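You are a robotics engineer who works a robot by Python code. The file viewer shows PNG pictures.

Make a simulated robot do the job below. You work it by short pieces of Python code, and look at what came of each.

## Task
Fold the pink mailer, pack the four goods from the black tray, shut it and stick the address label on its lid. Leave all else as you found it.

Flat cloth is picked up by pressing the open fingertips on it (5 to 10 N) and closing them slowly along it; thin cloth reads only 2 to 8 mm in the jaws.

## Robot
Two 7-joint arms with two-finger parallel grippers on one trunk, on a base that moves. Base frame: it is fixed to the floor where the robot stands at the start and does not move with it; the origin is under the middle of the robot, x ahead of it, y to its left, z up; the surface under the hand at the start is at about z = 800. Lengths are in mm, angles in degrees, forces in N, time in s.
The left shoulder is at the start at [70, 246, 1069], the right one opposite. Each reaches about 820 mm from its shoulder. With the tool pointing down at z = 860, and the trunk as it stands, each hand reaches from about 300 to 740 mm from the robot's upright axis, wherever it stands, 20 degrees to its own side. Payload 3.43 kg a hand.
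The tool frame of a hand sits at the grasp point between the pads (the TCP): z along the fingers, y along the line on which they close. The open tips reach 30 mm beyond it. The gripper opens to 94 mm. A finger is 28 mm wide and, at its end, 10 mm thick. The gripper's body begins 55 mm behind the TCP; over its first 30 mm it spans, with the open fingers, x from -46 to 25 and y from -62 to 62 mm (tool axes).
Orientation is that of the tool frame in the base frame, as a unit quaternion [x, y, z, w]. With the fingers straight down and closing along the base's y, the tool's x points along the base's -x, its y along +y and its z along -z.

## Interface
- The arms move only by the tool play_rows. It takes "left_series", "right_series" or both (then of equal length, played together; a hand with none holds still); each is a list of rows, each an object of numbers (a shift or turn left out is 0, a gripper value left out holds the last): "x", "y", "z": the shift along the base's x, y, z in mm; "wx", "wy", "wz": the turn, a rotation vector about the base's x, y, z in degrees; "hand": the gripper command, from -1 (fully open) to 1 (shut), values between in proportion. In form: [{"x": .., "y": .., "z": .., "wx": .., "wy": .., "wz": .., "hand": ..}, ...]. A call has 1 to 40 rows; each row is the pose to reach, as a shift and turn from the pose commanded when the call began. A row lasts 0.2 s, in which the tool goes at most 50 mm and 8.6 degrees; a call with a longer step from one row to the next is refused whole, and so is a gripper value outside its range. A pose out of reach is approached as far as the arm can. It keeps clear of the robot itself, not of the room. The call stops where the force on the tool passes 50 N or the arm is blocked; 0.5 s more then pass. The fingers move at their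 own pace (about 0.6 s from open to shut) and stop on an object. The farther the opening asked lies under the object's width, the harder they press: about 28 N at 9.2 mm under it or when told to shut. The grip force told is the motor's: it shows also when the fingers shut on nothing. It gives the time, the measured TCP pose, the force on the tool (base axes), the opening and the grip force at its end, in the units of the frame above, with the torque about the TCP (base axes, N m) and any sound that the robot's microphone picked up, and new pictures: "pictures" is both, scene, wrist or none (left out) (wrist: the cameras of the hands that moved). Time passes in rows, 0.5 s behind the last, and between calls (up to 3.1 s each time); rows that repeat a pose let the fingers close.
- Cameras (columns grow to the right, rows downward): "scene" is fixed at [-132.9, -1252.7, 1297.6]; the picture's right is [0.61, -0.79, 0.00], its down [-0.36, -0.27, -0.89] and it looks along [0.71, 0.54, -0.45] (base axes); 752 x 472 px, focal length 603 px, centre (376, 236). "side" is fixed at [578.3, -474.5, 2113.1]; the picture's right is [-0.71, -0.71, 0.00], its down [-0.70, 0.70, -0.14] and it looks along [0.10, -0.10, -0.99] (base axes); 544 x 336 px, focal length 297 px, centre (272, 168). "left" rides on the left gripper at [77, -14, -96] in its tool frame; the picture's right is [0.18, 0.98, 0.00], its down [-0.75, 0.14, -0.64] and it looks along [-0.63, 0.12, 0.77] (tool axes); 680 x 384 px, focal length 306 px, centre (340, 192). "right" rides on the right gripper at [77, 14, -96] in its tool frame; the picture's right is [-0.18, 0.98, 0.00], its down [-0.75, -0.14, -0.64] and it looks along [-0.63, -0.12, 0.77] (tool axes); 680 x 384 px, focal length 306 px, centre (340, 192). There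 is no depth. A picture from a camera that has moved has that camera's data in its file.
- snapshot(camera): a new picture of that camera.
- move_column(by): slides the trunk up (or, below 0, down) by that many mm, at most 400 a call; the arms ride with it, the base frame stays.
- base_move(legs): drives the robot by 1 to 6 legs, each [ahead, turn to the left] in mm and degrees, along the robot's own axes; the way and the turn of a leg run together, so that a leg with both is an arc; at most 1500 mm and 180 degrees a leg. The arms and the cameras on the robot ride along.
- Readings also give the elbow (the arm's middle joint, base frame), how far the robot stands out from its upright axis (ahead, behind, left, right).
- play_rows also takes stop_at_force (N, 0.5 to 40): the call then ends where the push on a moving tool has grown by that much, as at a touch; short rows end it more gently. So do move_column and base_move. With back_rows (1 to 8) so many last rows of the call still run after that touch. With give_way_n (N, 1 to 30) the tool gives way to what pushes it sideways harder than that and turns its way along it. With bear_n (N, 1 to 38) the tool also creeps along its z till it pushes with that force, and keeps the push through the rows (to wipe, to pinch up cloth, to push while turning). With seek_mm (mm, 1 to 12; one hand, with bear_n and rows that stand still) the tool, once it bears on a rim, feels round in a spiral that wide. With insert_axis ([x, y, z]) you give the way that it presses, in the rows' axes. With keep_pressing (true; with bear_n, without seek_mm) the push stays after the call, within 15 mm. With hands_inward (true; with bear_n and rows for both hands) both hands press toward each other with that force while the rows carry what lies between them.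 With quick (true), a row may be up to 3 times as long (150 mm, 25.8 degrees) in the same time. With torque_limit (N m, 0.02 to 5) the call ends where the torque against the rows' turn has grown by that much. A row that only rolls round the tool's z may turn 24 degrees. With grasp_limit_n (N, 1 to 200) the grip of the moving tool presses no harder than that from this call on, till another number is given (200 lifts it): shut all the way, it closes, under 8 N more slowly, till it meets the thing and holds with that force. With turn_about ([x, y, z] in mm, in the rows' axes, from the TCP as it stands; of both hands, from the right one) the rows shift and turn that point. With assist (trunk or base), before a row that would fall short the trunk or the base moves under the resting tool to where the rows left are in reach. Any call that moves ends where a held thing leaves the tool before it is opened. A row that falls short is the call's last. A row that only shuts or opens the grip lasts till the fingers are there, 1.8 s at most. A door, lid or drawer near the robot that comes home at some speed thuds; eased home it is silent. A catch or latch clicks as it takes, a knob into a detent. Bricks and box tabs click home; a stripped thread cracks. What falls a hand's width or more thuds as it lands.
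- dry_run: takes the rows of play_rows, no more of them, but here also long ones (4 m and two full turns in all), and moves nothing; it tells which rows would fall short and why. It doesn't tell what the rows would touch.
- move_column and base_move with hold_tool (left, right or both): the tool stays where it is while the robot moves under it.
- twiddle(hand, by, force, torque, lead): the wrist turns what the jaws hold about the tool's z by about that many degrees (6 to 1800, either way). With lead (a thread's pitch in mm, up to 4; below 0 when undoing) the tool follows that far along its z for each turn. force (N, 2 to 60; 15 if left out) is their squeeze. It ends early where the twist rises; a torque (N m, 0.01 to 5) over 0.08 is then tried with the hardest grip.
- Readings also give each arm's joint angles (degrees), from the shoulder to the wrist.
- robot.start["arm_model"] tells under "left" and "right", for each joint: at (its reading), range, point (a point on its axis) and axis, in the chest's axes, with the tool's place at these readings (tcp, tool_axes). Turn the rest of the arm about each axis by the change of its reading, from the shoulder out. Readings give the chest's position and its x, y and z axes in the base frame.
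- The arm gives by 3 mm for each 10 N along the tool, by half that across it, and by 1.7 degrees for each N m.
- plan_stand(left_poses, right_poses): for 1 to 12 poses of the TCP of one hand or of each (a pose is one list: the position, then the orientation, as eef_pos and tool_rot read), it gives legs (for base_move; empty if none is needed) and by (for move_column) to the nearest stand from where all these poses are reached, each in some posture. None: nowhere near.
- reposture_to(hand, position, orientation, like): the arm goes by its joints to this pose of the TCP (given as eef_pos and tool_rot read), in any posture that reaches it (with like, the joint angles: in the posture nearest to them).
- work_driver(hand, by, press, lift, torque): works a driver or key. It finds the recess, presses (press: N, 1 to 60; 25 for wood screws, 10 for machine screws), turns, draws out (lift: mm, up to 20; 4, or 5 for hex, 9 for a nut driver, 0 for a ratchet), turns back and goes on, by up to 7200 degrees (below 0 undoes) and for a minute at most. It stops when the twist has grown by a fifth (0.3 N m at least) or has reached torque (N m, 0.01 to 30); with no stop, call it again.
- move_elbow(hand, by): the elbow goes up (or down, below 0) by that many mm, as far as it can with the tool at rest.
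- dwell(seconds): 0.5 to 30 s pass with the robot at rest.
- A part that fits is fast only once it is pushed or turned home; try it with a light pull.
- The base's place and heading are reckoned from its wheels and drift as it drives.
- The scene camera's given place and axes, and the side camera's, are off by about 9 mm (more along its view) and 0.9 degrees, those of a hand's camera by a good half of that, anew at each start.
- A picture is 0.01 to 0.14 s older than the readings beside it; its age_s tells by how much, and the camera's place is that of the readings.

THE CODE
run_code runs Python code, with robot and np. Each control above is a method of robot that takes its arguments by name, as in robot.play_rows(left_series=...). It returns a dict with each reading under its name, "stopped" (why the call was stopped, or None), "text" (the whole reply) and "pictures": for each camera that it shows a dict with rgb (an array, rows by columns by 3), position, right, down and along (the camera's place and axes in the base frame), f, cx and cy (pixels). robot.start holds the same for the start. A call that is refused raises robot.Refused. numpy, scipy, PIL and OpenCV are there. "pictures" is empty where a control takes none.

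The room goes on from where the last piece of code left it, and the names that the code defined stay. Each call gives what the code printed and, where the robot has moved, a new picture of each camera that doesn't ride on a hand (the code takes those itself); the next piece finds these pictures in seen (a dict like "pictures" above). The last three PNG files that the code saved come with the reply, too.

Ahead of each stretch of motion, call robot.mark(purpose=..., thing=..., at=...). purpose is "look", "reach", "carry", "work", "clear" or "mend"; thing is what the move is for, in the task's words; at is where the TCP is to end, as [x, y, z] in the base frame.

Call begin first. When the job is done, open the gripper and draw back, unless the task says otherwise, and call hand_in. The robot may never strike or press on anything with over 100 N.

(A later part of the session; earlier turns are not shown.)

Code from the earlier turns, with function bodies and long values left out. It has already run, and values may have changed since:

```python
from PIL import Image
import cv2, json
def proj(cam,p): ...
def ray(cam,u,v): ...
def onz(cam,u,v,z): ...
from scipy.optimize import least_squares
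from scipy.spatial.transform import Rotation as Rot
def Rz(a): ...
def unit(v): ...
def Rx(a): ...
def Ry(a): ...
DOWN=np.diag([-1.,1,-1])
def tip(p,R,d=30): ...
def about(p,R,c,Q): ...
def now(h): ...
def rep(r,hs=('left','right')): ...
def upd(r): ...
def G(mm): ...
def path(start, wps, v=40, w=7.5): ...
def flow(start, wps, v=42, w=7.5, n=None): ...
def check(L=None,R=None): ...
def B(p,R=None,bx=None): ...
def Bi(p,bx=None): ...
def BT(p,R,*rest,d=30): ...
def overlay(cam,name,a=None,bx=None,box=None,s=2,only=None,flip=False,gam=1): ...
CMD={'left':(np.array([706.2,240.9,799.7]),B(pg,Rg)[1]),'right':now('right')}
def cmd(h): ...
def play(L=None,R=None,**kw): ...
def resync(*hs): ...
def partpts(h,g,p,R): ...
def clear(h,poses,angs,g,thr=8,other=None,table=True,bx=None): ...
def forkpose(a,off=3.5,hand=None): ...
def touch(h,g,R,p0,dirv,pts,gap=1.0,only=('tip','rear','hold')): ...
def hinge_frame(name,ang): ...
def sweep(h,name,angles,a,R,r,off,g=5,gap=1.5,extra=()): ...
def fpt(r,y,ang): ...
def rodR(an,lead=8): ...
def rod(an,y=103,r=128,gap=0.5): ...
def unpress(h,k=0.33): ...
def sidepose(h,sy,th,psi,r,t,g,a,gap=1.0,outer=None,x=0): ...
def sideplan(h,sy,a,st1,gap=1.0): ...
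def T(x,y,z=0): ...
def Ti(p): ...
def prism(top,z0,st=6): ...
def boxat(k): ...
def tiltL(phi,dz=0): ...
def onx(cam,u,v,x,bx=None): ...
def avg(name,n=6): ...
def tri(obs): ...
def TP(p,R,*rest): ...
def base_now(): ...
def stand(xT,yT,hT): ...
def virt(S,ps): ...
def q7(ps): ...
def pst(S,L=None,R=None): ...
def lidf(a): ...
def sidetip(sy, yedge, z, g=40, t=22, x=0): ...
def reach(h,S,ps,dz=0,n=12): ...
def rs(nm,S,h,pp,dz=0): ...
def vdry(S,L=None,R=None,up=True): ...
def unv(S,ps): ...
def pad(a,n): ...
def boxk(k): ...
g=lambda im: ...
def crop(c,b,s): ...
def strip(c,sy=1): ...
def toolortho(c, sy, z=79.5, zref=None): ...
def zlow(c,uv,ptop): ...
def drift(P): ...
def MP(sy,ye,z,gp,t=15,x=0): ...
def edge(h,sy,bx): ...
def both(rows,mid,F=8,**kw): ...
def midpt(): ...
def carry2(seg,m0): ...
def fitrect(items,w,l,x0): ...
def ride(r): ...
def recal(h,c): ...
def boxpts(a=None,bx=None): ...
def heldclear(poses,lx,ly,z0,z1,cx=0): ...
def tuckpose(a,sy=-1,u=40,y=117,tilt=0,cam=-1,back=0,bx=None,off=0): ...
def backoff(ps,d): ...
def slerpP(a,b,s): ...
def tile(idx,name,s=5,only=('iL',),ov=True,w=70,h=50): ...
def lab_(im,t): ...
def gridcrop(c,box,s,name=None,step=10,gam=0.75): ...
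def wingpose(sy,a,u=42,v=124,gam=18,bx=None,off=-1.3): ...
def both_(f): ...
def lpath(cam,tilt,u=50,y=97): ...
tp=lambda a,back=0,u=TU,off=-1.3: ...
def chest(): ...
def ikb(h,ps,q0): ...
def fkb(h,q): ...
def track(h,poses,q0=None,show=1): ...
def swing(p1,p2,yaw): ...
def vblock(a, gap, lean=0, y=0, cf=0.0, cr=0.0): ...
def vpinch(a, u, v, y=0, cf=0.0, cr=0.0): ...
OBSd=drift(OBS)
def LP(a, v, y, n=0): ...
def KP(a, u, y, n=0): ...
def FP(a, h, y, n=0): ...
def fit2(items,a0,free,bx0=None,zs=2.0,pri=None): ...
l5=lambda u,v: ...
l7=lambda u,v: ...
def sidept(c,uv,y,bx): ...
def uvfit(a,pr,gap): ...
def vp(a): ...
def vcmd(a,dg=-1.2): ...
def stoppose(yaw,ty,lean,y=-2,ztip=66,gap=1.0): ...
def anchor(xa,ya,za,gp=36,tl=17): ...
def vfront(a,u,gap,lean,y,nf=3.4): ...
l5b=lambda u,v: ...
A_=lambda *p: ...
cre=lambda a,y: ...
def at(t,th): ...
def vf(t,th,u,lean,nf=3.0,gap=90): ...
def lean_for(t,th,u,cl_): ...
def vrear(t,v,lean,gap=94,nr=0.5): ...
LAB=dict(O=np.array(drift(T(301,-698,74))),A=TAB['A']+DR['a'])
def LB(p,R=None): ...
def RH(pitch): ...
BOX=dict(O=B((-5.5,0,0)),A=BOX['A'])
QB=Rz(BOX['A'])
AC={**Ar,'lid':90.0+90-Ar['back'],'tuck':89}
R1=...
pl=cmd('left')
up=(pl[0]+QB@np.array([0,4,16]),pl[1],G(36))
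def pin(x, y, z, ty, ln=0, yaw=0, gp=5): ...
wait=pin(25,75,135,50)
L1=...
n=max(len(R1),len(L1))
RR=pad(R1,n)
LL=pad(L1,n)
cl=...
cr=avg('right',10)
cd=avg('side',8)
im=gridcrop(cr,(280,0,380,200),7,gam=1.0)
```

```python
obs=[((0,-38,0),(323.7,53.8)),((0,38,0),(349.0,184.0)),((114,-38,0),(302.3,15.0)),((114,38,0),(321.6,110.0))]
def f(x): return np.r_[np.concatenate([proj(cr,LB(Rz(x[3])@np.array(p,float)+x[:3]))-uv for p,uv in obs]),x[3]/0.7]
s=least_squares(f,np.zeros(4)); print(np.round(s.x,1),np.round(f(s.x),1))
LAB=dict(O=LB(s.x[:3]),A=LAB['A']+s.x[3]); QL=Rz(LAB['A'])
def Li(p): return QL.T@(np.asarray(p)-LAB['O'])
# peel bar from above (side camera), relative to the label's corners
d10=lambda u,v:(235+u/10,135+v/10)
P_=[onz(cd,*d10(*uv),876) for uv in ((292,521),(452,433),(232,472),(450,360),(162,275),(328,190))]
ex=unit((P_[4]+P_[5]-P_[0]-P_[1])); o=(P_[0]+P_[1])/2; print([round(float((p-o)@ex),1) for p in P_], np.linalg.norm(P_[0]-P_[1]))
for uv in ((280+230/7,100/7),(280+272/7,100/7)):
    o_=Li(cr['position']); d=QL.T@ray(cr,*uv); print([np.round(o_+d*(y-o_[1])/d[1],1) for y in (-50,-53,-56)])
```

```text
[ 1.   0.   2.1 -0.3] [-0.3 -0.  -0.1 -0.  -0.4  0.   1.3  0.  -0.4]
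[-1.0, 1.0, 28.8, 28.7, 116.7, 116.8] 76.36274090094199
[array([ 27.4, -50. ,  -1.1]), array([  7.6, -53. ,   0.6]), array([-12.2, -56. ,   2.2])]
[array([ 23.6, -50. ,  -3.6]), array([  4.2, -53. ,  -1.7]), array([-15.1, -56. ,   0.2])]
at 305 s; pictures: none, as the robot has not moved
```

```python
PG=1.0
def lp(xt,z,pitch): return tip(*LB((xt,0,z),RH(pitch)))
R1=[lp(-16,7,6.5)+(G(26),),lp(-7,2,3.5)+(G(22),),lp(5,0.3,1.5)+(G(18),),lp(14,0,PG)+(G(14),),lp(17,0,PG)+(G(10),),lp(17,0,PG)+(G(6),)]
if check(None,R1):
    robot.mark(purpose='reach',thing='address label',at=[float(x) for x in R1[-1][0]])
    r=play(None,R1)
    cr=avg('right',6); _=gridcrop(cr,(230,0,430,290),4,'r.png',gam=0.8); print(Li(cr['tool'][0]),Li(now('right')[0]),Li(R1[-1][0]))
```

```text
dry 0 6 every row is in reach
right miss [ 0.5 -0.2 -0.8] [ 0.1  0.1 -0.1]
t 308.1 stopped: None
  right p [635.7, -549.8, 875.8] F [-0.6, 0.7, 0.0] M [0.01, 0.02, -0.02] gap 6.4 0.1 q [103.1, 24.2, 12.1, 125.5, -106.3, -152.0, 140.5]
  * right joints allow a turn about the tool's z of: [80.0, -320.0]
[-14.3   0.2  -1.4] [-12.4  -0.1  -0.3] [-13.   -0.    0.5]
at 308 s; pictures: scene, side, r.png
```

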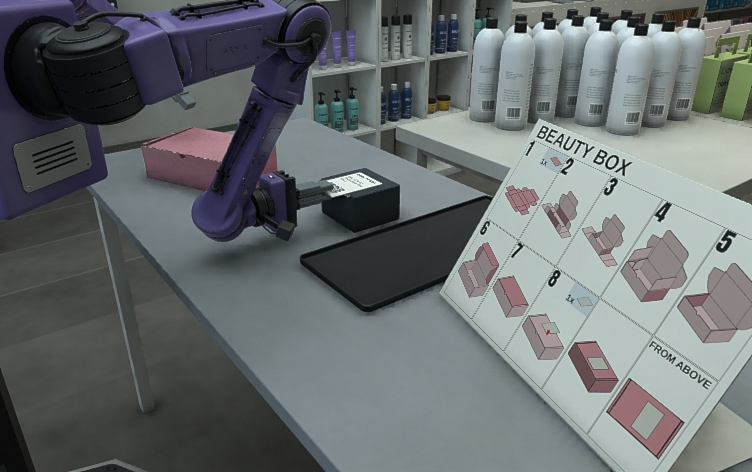

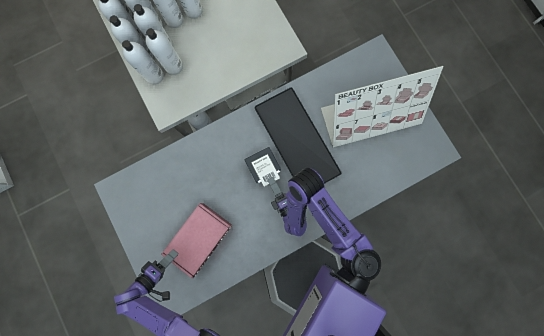

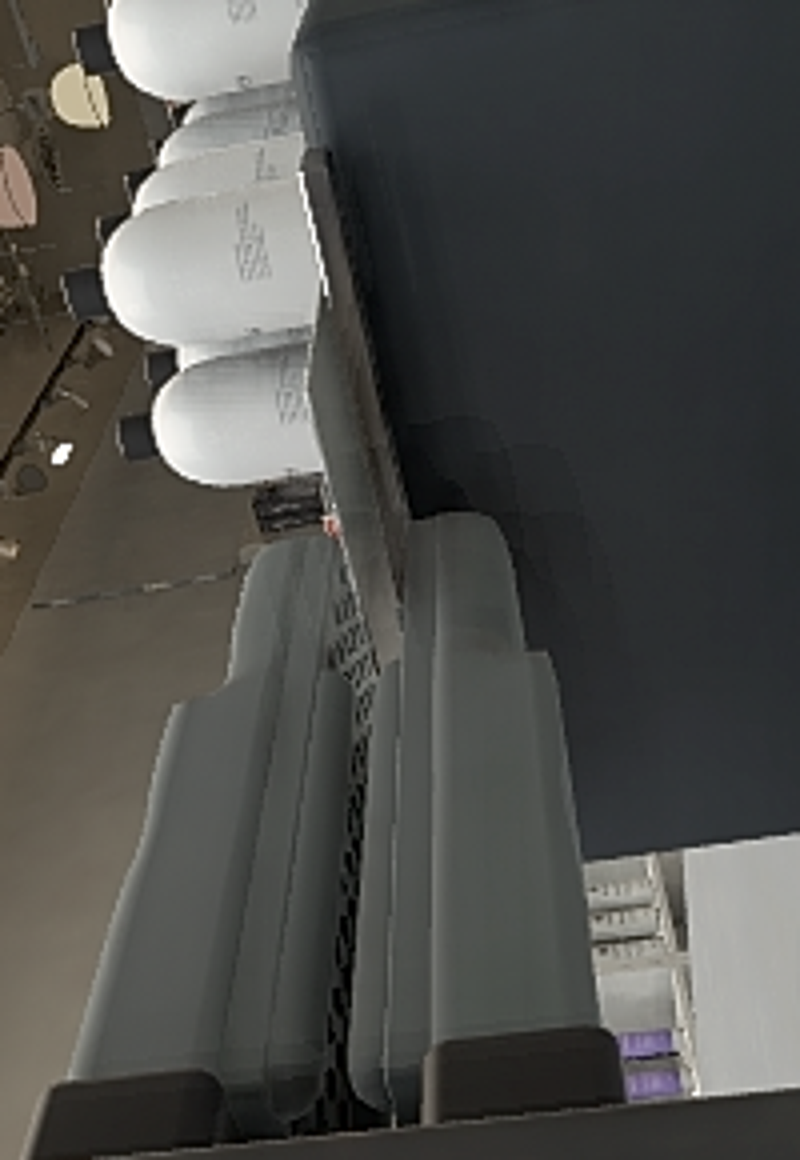

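```python
g0=lp(17,0.3,PG)
r=play(None,[g0+(1.0,)])
def arc(ps,deg,dz=0):
    p,R=about(ps[0],ps[1],LB((114,0,0)),QL@Ry(deg)@QL.T); return (p+[0,0,dz],R,1.0)
robot.mark(purpose='carry',thing='address label',at=[float(x) for x in B((-70,0,100))])
r=play(None,[arc(g0,d) for d in (1.5,3.5,6,9,12)],stop_at_force=6)
cr=avg('right',4); cs=avg('scene',4); _=gridcrop(cr,(230,0,430,290),3,'r.png',gam=0.8); _=gridcrop(cs,(260,150,420,240),8,'s.png')
```

```text
right miss [ 0.7 -0.3 -0.8] [-0.1 -0.1 -0. ]
t 308.6 stopped: None
  right p [635.9, -549.9, 876.1] F [-0.3, 0.6, 1.1] M [-0.08, -0.1, -0.04] gap 0.0 24.5 q [103.0, 24.2, 12.2, 125.3, -106.2, -152.4, 140.8]
  * right joints allow a turn about the tool's z of: [80.0, -320.0]
right miss [-0.5 -1.  -0.6] [-0.  -0.4  0.1]
t 310.4 stopped: None
  right p [637.5, -551.5, 902.7] F [0.1, 0.0, -0.1] M [0.0, -0.09, 0.01] gap 0.0 24.7 q [119.1, 21.3, 7.4, 135.1, -120.2, -121.6, 120.7]
  * right joints allow a turn about the tool's z of: [100.0, -160.0]
at 310 s; pictures: scene, side, r.png, s.png
```

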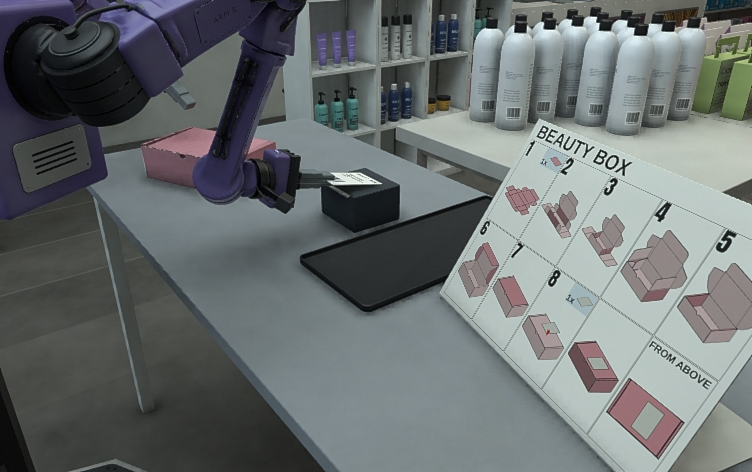

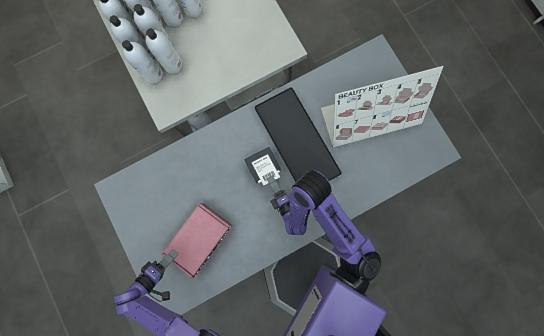

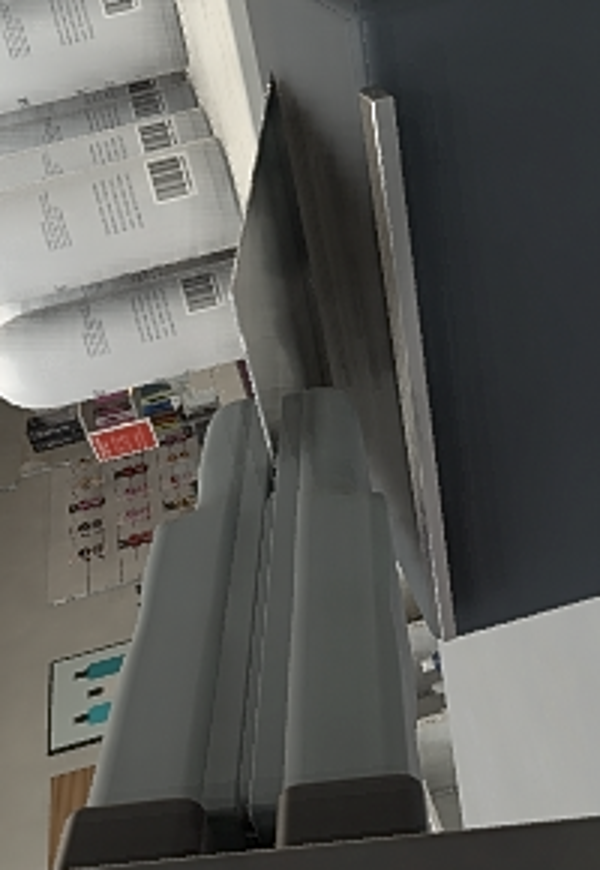

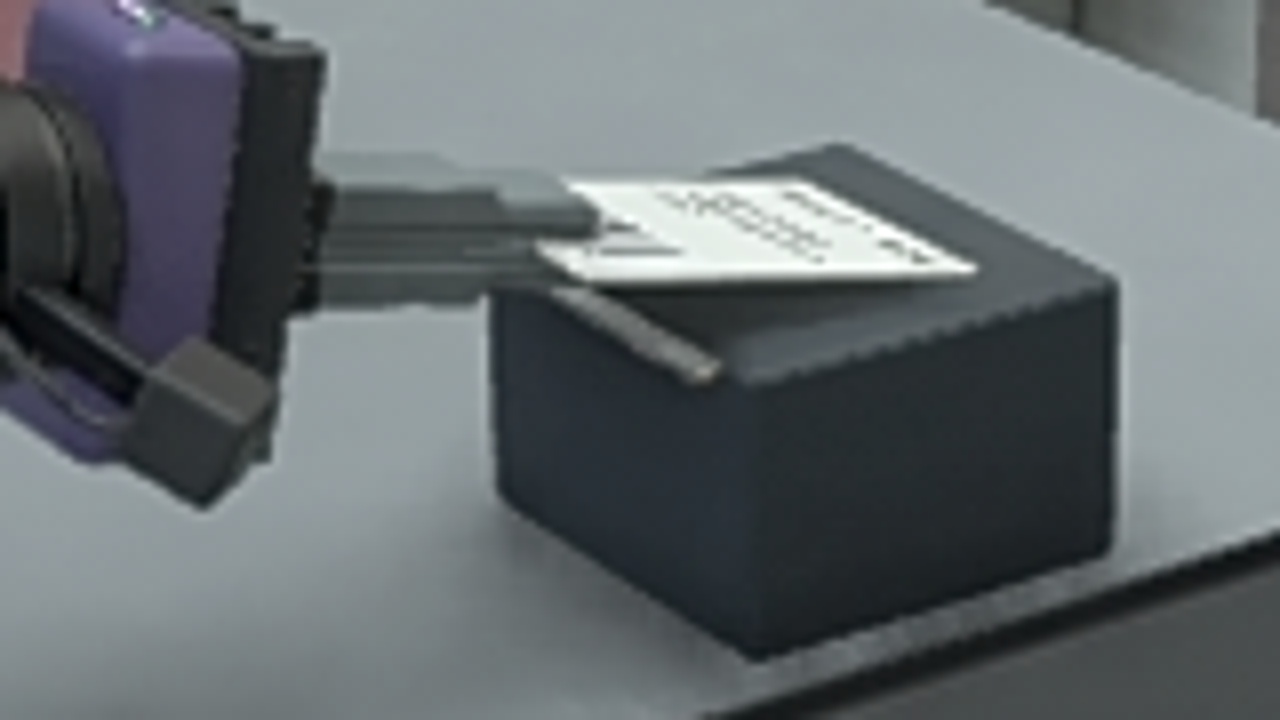

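```python
def lb(xt,y,h,pitch,ZL=80.5): return BT((xt,y,ZL+h),RH(pitch))
c0=cmd('right')
r=play(None,[(c0[0]+[0,0,d],c0[1],1.0) for d in (4,10)],stop_at_force=4)
c0=cmd('right'); hov=lb(-40,0,42,10)
R1=flow(c0,[(c0[0]+[0,8,24],QL@RH(10),1.0),(LB((-5,130,62)),slerpP((c0[0],QL@RH(10)),hov,0.35)[1],1.0),(hov[0]+QB@np.array([0,-70,10]),slerpP((c0[0],QL@RH(10)),hov,0.85)[1],1.0),hov+(1.0,)],v=36)
clear('right',R1,AC,0,thr=30,other=np.r_[OBSd,partpts('left',0,*cmd('left'))])
if not r['stopped'] and check(None,R1):
    r=play(None,R1)
    cl=avg('left',6); cr=avg('right',4); cs=avg('scene',4)
    overlay(cl,'l.png',AC,s=2,gam=0.9,only=('lid',)); overlay(cr,'r.png',AC,s=2,gam=0.8,only=('lid',)); _=gridcrop(cs,(100,70,300,210),6,'s.png')
```

```text
right miss [-0.9  0.2 -1.5] [-0.1 -0.2  0.2]
t 311.4 stopped: None
  right p [637.1, -550.3, 911.8] F [-0.4, -0.8, 0.0] M [0.0, 0.01, 0.04] gap 0.0 24.0 q [121.3, 21.3, 7.3, 136.5, -120.2, -120.6, 119.6]
  * right joints allow a turn about the tool's z of: [100.0, -150.0]
right clear: {}
dry 0 14 every row is in reach
right miss [-0.7 -1.1 -0.5] [-0.1 -0.2 -0.1]
t 314.9 stopped: None
  right p [633.1, -181.7, 927.2] F [0.6, 1.0, -0.1] M [0.01, -0.02, -0.01] gap 0.0 24.5 q [107.8, -12.7, 42.7, 101.7, -111.2, -112.4, 90.7]
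  * right joints allow a turn about the tool's z of: [120.0, -70.0]
at 315 s; pictures: scene, side, l.png, r.png, s.png
```

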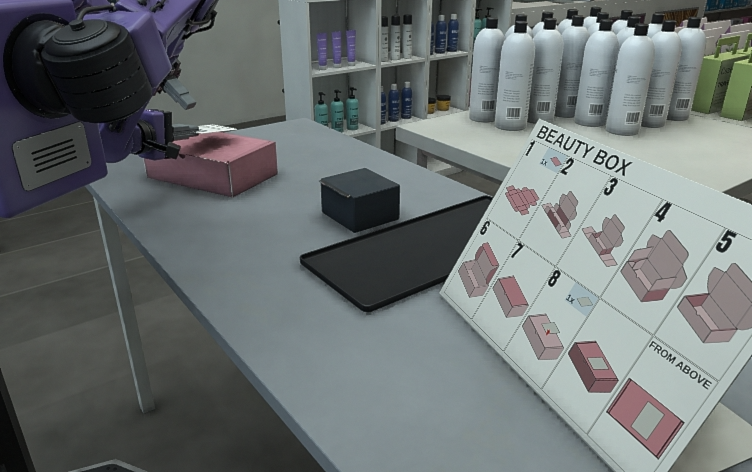

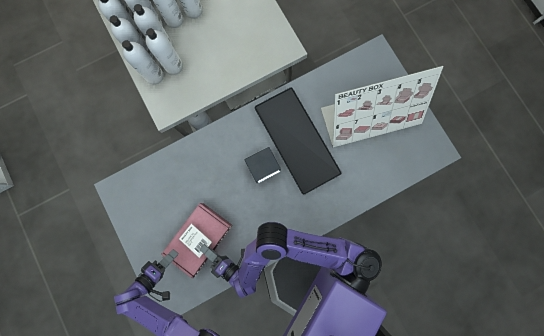

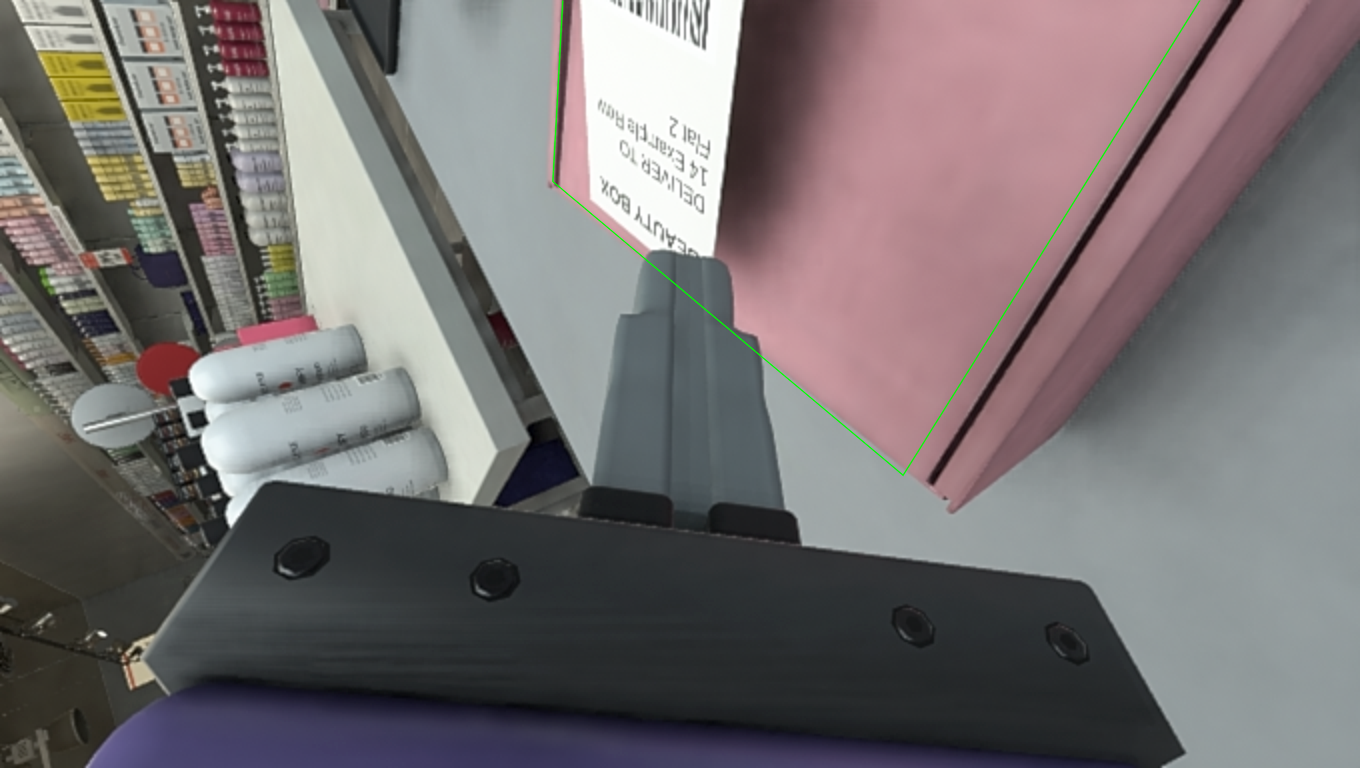

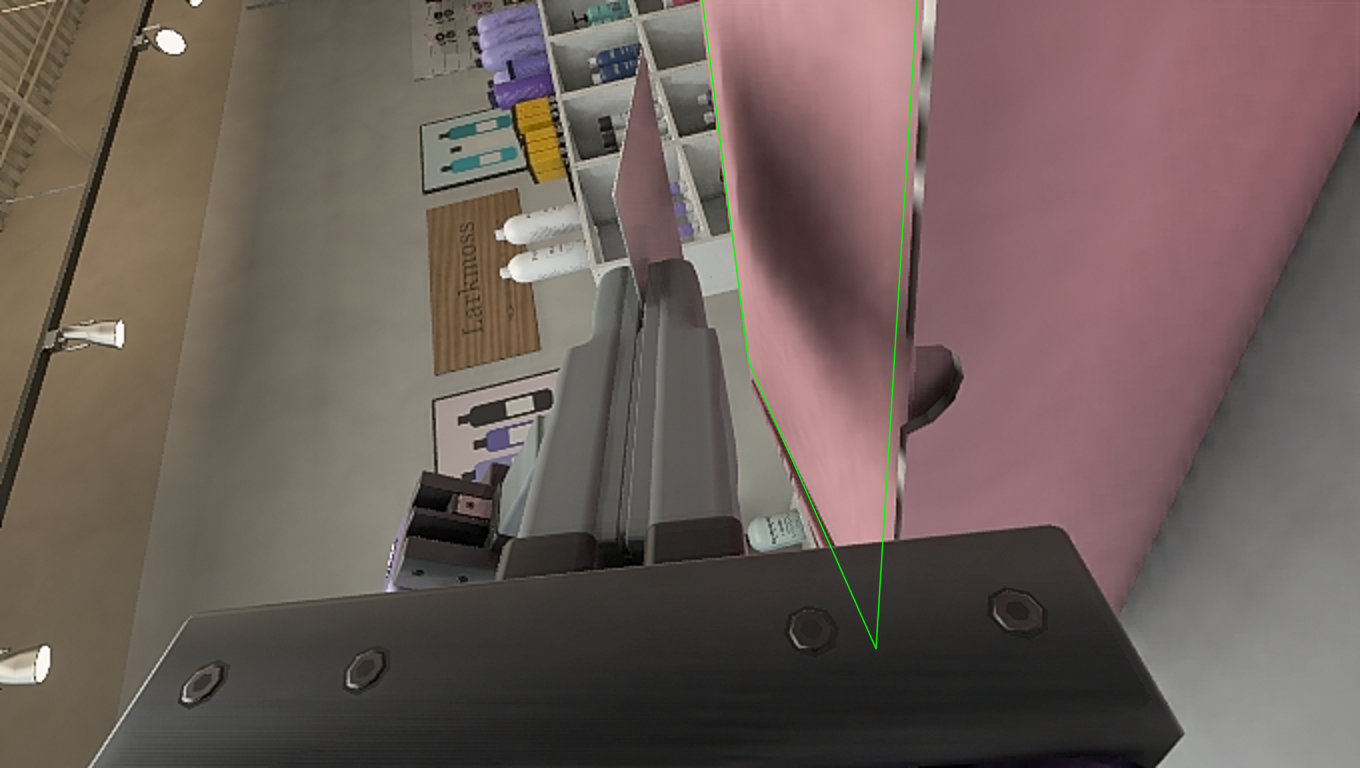

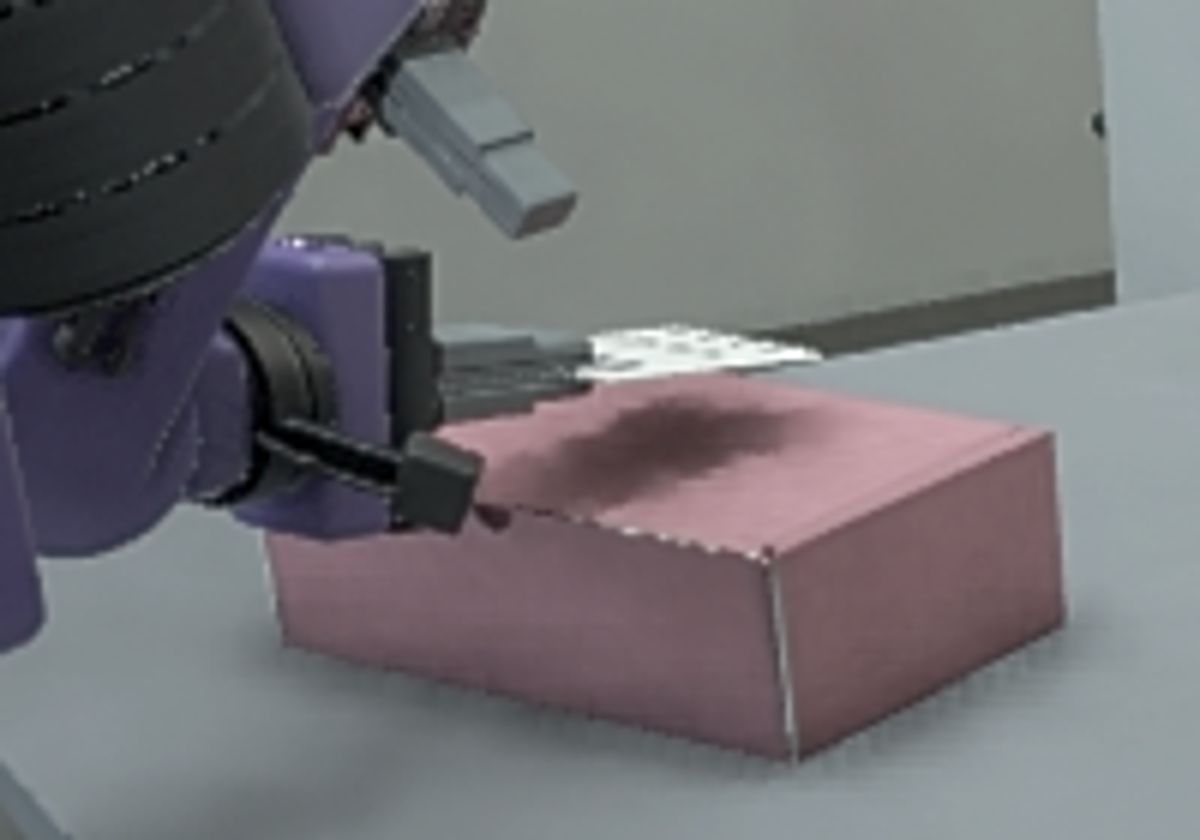

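```python
itL=[(cl,(80,127.5,79),(953/2,512/2)),(cl,(80,-127,80.5),(550/2,187/2)),(cl,(80,127,0),(1065/2,424/2),2),(cl,A_((-70,117.3,79),(70,117.3,79)),(934/2,481/2)),(cl,A_((-70,117.3,79),(70,117.3,79)),(1236/2,0)),
     (cl,A_((-70,-117.3,79),(70,-117.3,79)),(559/2,178/2)),(cl,A_((-70,-117.3,79),(70,-117.3,79)),(567/2,0)),(cl,A_((-70,127,0),(70,127,0)),(1360/2,52/2),2)]
bxl,_=fit2(itL,AC,[],zs=3)
itR=[(cr,A_((-83,-100,77.5),(-83,100,77.5)),(937/2,0)),(cr,A_((-83,-100,77.5),(-83,100,77.5)),(903/2,535/2)),(cr,(-83,0,77.5),(911/2,389/2)),(cr,A_((-81.6,-100,0),(-81.6,100,0)),(1360/2,108/2)),(cr,A_((-81.6,-100,0),(-81.6,100,0)),(1118/2,612/2)),(cr,(80,127,80.5),(750/2,376/2)),(cr,A_((81,-100,81),(81,100,81)),(702/2,0))]
bxr2,_=fit2(itR,AC,[],zs=3)
# label in the tool frame
p,R=cr['tool']
def labpts(x):
    d=np.array([0,np.sin(np.radians(x[2])),np.cos(np.radians(x[2]))]); w=np.array([1.,0,0]); Qy=Ry(x[3])
    o=np.array([x[0],0,30.]); 
    return [p+R@(o+Qy@(s_*38*w+l*d)) for l,s_ in ((-x[1],1),(114-x[1],1),(114-x[1],-1),(-x[1],-1))]
def f(x):
    P=labpts(x); return np.r_[proj(cr,P[0])-(615/2,195/2),proj(cr,P[1])-(644/2,56/2),x[3]/1.0]
s=least_squares(f,[0,16,0,0]); print(np.round(s.x,1),np.round(f(s.x),1))
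LPn=labpts(s.x)
print('label corners, right-cam box frame',[np.round(Bi(q,bx=bxr2),1) for q in LPn])
print('in left cam',[np.round(2*proj(cl,q)) for q in LPn])
print('left-cam frame',[np.round(Bi(q,bx=bxl),1) for q in LPn], Bi(p,bx=bxr2), Bi(cmd('right')[0],bx=bxr2))
```

```text
box d [ 3.3  2.8 -2.7] dA 1.43 {}
[[1.1, 0.0], [-1.6, -0.1], [-1.8, 2.1], [-0.2], [0.3], [0.0], [0.2], [-4.8]]
box d [ 7.4  9.6 -2.1] dA 1.2 {}
[[1.2], [-1.6], [-0.2, -0.5], [0.1], [-0.4], [0.8, 7.3], [-2.2]]
[-2.  16.8 -0.2 -0.4] [ 0.1  0.   0.  -0.1 -0.4]
label corners, right-cam box frame [array([-65.1, -45.4, 125.7]), array([ 47.2, -46.9, 106.5]), array([ 48.2,  29.1, 106.3]), array([-64.2,  30.6, 125.5])]
in left cam [array([ 573., -169.]), array([595., 209.]), array([715., 307.]), array([ 764., -132.])]
left-cam frame [array([-61.1, -38.5, 126.4]), array([ 51.3, -40.4, 107.2]), array([ 52.6,  35.6, 106.9]), array([-59.8,  37.5, 126.1])] [-77.6  -9.  127.9] [-77.1  -8.  129.8]
at 315 s; pictures: none, as the robot has not moved
```

```python
BOX=dict(O=B((5.3,4.5,0)),A=BOX['A']+1.3); QB=Rz(BOX['A'])
print('now',Bi(cmd('right')[0]+30*cmd('right')[1][:,2]),[np.round(Bi(q),1) for q in LPn])
CMD['right']=((cmd('right')[0]+now('right')[0]+cr['tool'][0])/3,cmd('right')[1])
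PT=7.5; XT=-38.5
def lbl(dz,pitch=PT): return BT((XT,0,80.2+97.2*np.sin(np.radians(pitch))+dz),Rz(0.4)@RH(pitch))+(1.0,)
R1=[lbl(20,9.5),lbl(12,8.6),lbl(6,7.8),lbl(2.5),lbl(0.5),lbl(-0.3)]
pp=lambda z: pin(60,8,z,50)+(1.0,)
L1=flow(cmd('left'),[pin(50,35,118,50)+(1.0,),pp(96)],v=22)
print(len(L1)); clear('right',R1,AC,0,thr=12); clear('left',L1+[pp(82)],AC,0,thr=15,other=partpts('right',0,*R1[-1][:2]))
if check(L1+[pp(88),pp(79)],R1):
    robot.mark(purpose='carry',thing='address label',at=[float(x) for x in R1[-1][0]])
    r=play(L1,R1)
    cl=avg('left',6); cr=avg('right',4); cs=avg('scene',4)
    overlay(cl,'l.png',AC,s=2,gam=0.9,only=('lid',)); _=gridcrop(cr,(270,0,470,290),4,'r.png'); _=gridcrop(cs,(100,70,300,210),6,'s.png')
```

```text
now [-45.4  -3.5 122.5] [array([-63. , -40.2, 123.7]), array([ 49.3, -42. , 104.4]), array([ 50.5,  34. , 104.2]), array([-61.9,  35.8, 123.4])]
6
right clear: {('rear+', 'front'): (3.4, 5), ('tip+', 'lid'): (4.2, 5), ('rear+', 'lid'): (2.2, 5), ('rear+', 'tuck'): (2.7, 5), ('tip+', 'tuck'): (9.8, 5)}
left clear: {('tip+', 'back'): (7.7, 6), ('tip-', 'back'): (13.7, 6), ('tip+', 'lid'): (5.1, 6), ('tip-', 'lid'): (12.3, 6)}
dry 8 6 every row is in reach
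left miss [-0.2 -0.8  0.7] [0.  0.1 0.1]
right miss [1.6 0.5 0.7] [ 0.1 -0.2  0.3]
t 316.6 stopped: None
  left p [763.6, -136.6, 925.2] F [0.6, 0.2, 0.7] M [0.02, 0.01, 0.03] gap 0.1 19.6 q [96.8, -15.8, -30.4, 36.7, -124.6, 97.7, 125.8]
  right p [641.7, -176.6, 897.2] F [-0.1, -0.5, 1.0] M [0.04, -0.07, -0.05] gap 0.0 24.4 q [99.6, -12.2, 40.8, 96.2, -118.7, -114.5, 90.9]
  * left joints allow a turn about the tool's z of: [310.0, -50.0]
  * right joints allow a turn about the tool's z of: [120.0, -60.0]
at 317 s; pictures: scene, side, l.png, r.png, s.png
```

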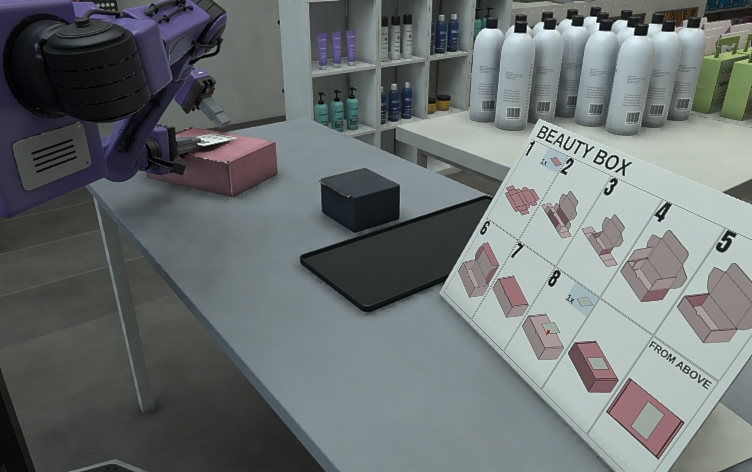

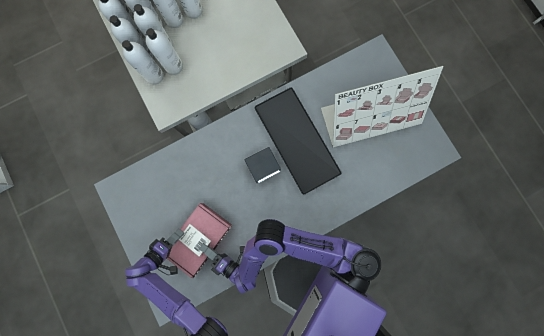

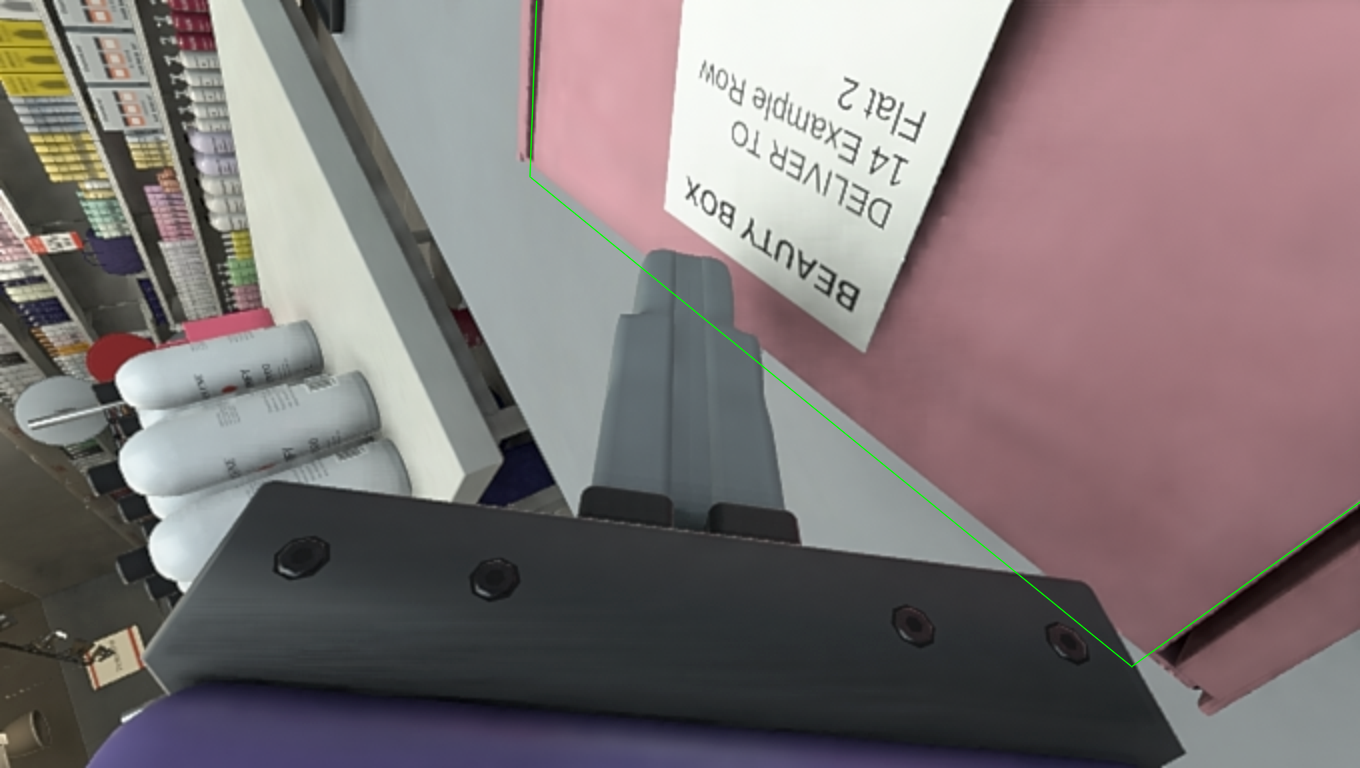

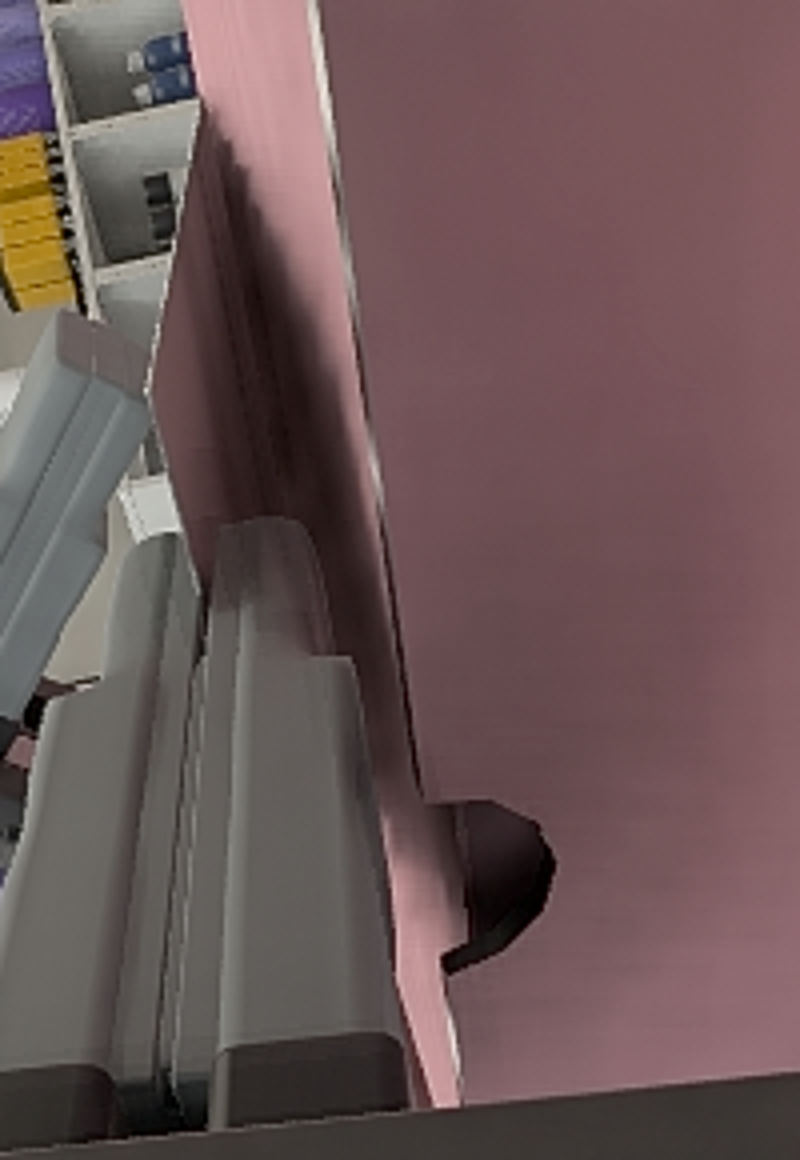

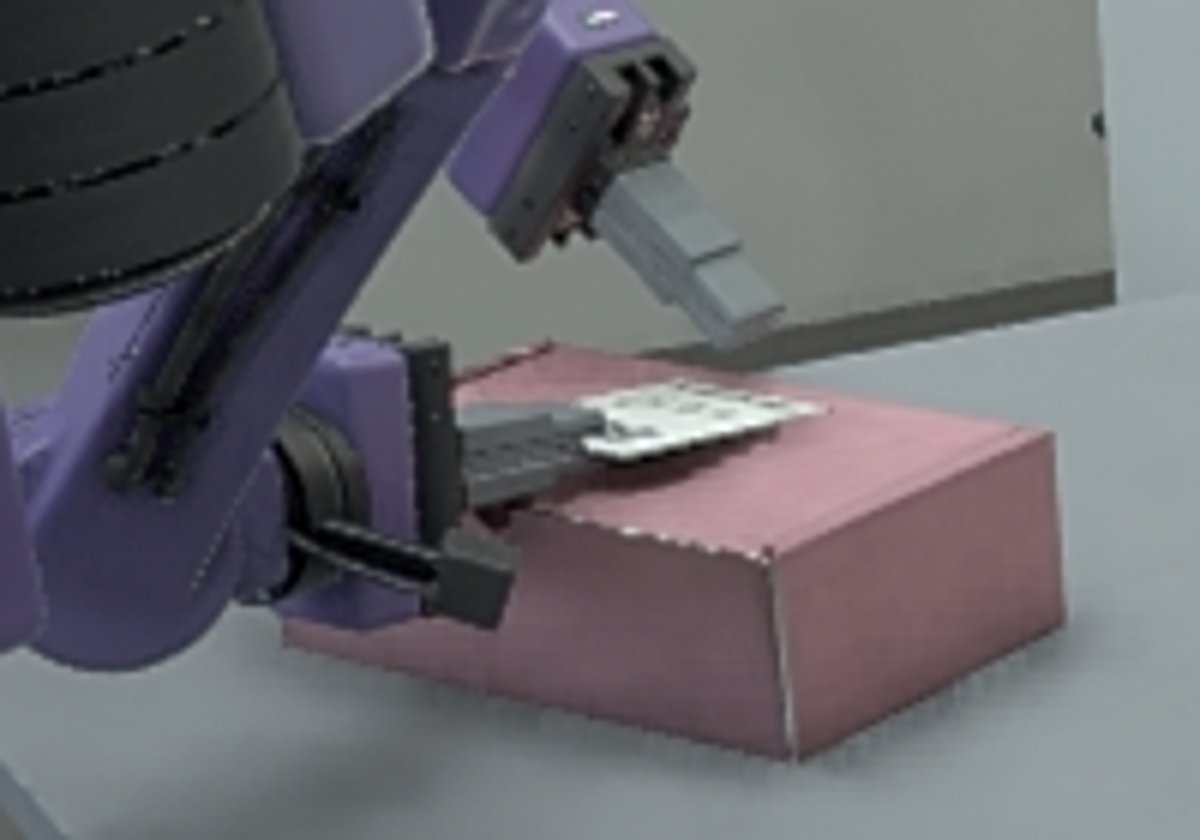

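```python
itL=[(cl,(80,127.5,79),(1207/2,713/2)),(cl,(80,-127,80.5),(522/2,158/2)),(cl,A_((-70,117.3,80.5),(70,117.3,80.5)),(1360/2,530/2),2),(cl,A_((-70,-117.3,79),(70,-117.3,79)),(533/2,150/2)),(cl,A_((-70,-117.3,79),(70,-117.3,79)),(540/2,0)),(cl,A_((80.5,-100,81),(80.5,100,81)),(900/2,455/2))]
bxl,_=fit2(itL,AC,[],zs=3)
for z in (80,81.5):
    q=[Bi(onz(cl,*uv,bxl['O'][2]+z),bx=bxl) for uv in ((665/2,208/2),(866/2,352/2))]; print(np.round(q,1),np.linalg.norm(q[0]-q[1]))
print(Bi(cl['tool'][0],bx=bxl)-Bi(cmd('left')[0]))
```

```text
box d [-1.  -0.1 -3.7] dA -0.48 {}
[[0.5, -0.2], [-2.2, -0.5], [-0.7], [0.6], [0.5], [-6.7]]
[[ 59.9 -39.   80. ]
 [ 59.7  38.1  80. ]] 77.11468854647072
[[ 58.9 -37.4  81.5]
 [ 58.7  38.7  81.5]] 76.15021580160061
[1.1 1.3 3.1]
at 317 s; pictures: none, as the robot has not moved
```

```python
pp=lambda z,x=54,y=4: pin(x,y,z,50)+(1.0,)
robot.mark(purpose='work',thing='address label: press it onto the lid',at=[float(x) for x in pp(80)[0]])
r=play([pp(91,56.5,6),pp(86.5,54.5,4.5),pp(83.5),pp(81.5),pp(80),pp(78.5),pp(77),pp(75.5)],None,stop_at_force=2.5)
print(Bi(now('left')[0])-Bi(pp(80)[0]),r['right_force'])
try:
    r=upd(robot.play_rows(left_series=[{},{},{}],bear_n=6,insert_axis=[0,0,-1],keep_pressing=True)); resync('left'); rep(r)
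except robot.Refused as e: print('refused',e)
print(Bi(now('left')[0])-Bi(pp(80)[0]))
cl=avg('left',4); cr=avg('right',4)
overlay(cl,'l.png',None,s=2,gam=1.0); _=gridcrop(cr,(270,0,470,290),4,'r.png')
```

```text
left miss [ 1.7 -0.2  4.6] [ 0.1 -0.   0. ]
t 318.8 stopped: stopped in row 8 (left hand): the force on the tool changed by as much as was asked; the commanded pose now lies on the row's line, as far along as the tool got
  left p [760.1, -140.9, 908.6] F [-1.0, 0.3, 1.2] M [-0.01, 0.01, 0.02] gap 0.1 18.9 q [96.4, -16.8, -29.8, 39.0, -123.2, 95.8, 124.5]
  * left joints allow a turn about the tool's z of: [310.0, -50.0]
  * stopped in row 8 (left hand): the force on the tool changed by as much as was asked; the commanded pose now lies on the row's line, as far along as the tool got
[ 1.7 -0.5  0.1] [-1.0, 0.3, 1.5]
t 319.8 stopped: None
  left p [758.2, -140.8, 908.6] F [0.1, 0.0, 3.9] M [-0.07, 0.03, 0.0] gap 0.1 19.1 q [96.2, -16.7, -29.8, 39.0, -123.0, 95.8, 124.4]
  right p [641.6, -176.6, 897.5] F [0.1, -0.3, -0.5] M [0.07, -0.08, 0.04] gap 0.0 24.3 q [99.8, -12.2, 40.8, 96.3, -118.8, -114.1, 90.5]
  * left joints allow a turn about the tool's z of: [310.0, -50.0]
[-0.2 -0.1  0.1]
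at 320 s; pictures: scene, side, l.png, r.png
```

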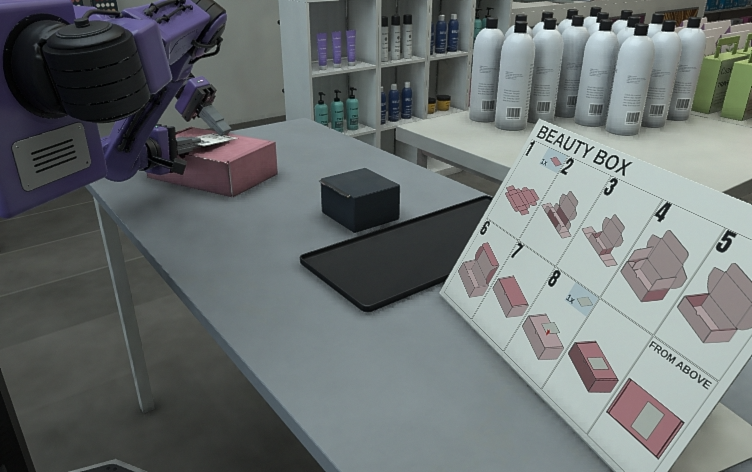

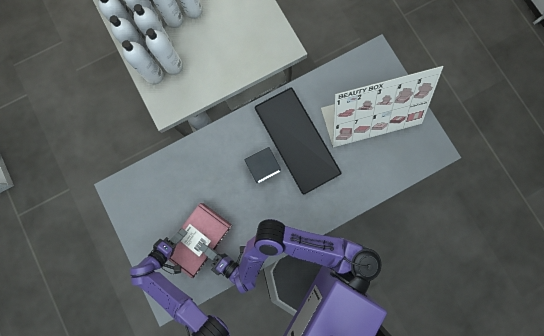

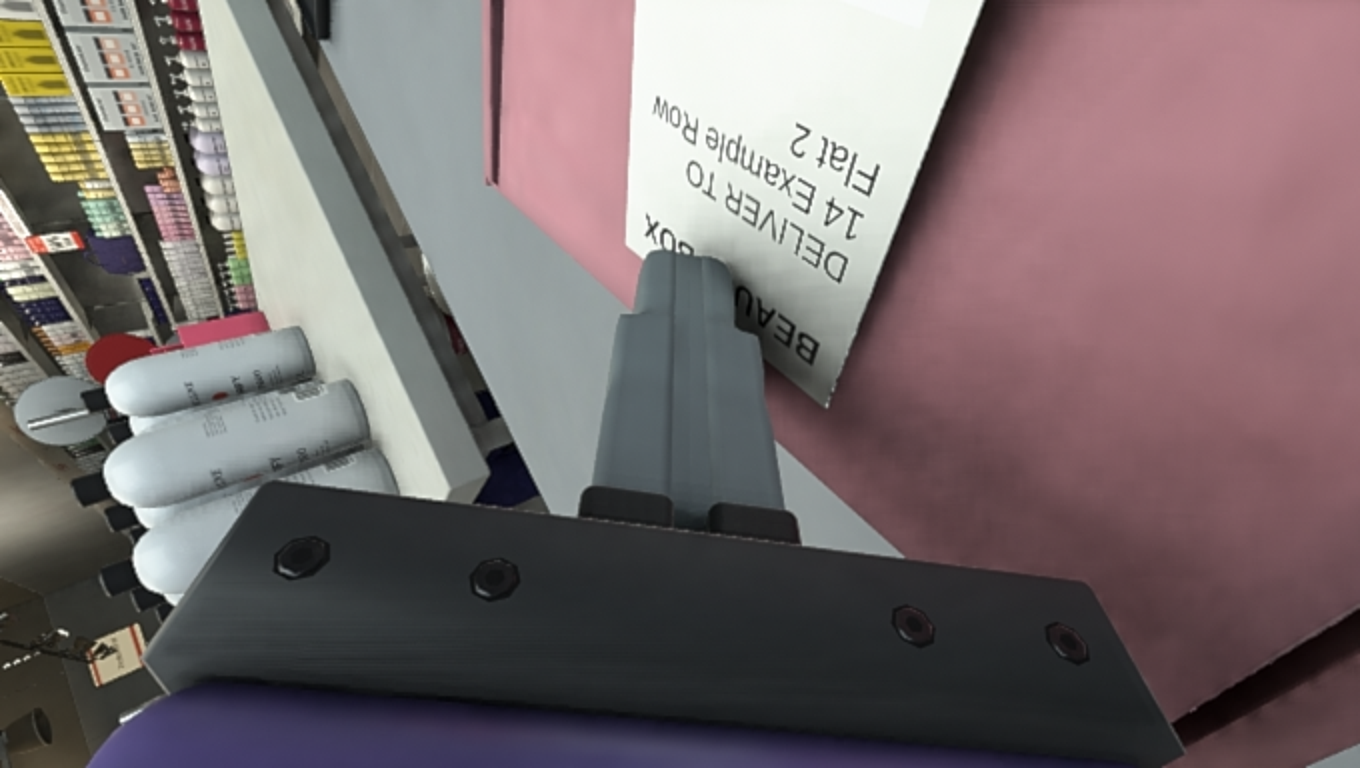

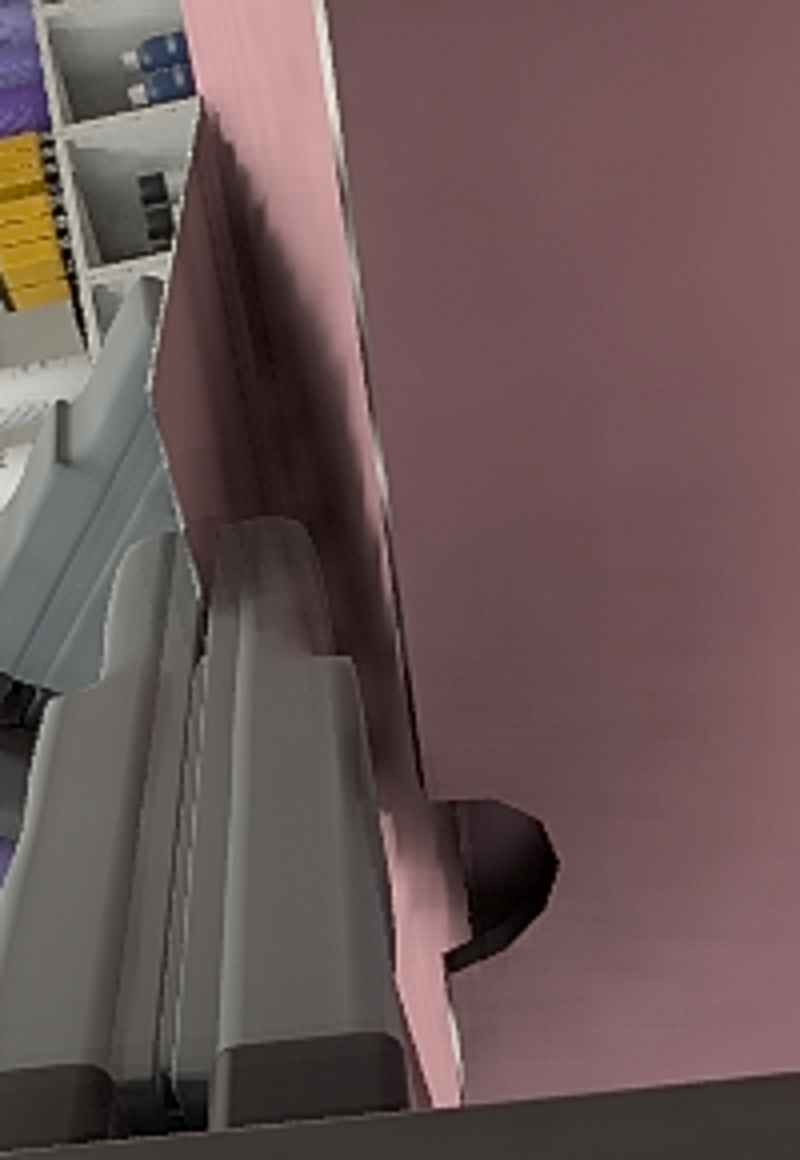

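```python
c0=cmd('right')
R1=[(c0[0]+[0,0,1],c0[1],G(6))]+[(backoff(c0,d)[0]+[0,0,1.5],c0[1],G(6)) for d in (3,12,22,28)]
robot.mark(purpose='clear',thing='address label',at=[float(x) for x in R1[-1][0]])
r=play(None,R1); print(r['left_force'],Bi(now('left')[0])-Bi(pp(80)[0]))
cl=avg('left',4); cr=avg('right',4); cs=avg('scene',4)
overlay(cl,'l.png',None,s=2,gam=1.0); _=gridcrop(cr,(270,0,470,290),4,'r.png'); _=gridcrop(cs,(130,100,290,200),8,'s.png')
```

```text
right miss [ 0.3 -0.1  0.4] [ 0.1 -0.1  0.2]
t 321.4 stopped: None
  right p [612.9, -181.3, 902.1] F [0.2, -0.2, -0.7] M [-0.02, 0.02, -0.02] gap 6.2 0.1 q [100.3, -12.5, 42.5, 100.9, -114.1, -121.0, 94.8]
  * right joints allow a turn about the tool's z of: [120.0, -70.0]
[-1.1, 0.0, 5.0] [ 0.2 -0.1 -1.6]
at 321 s; pictures: scene, side, l.png, r.png, s.png
```

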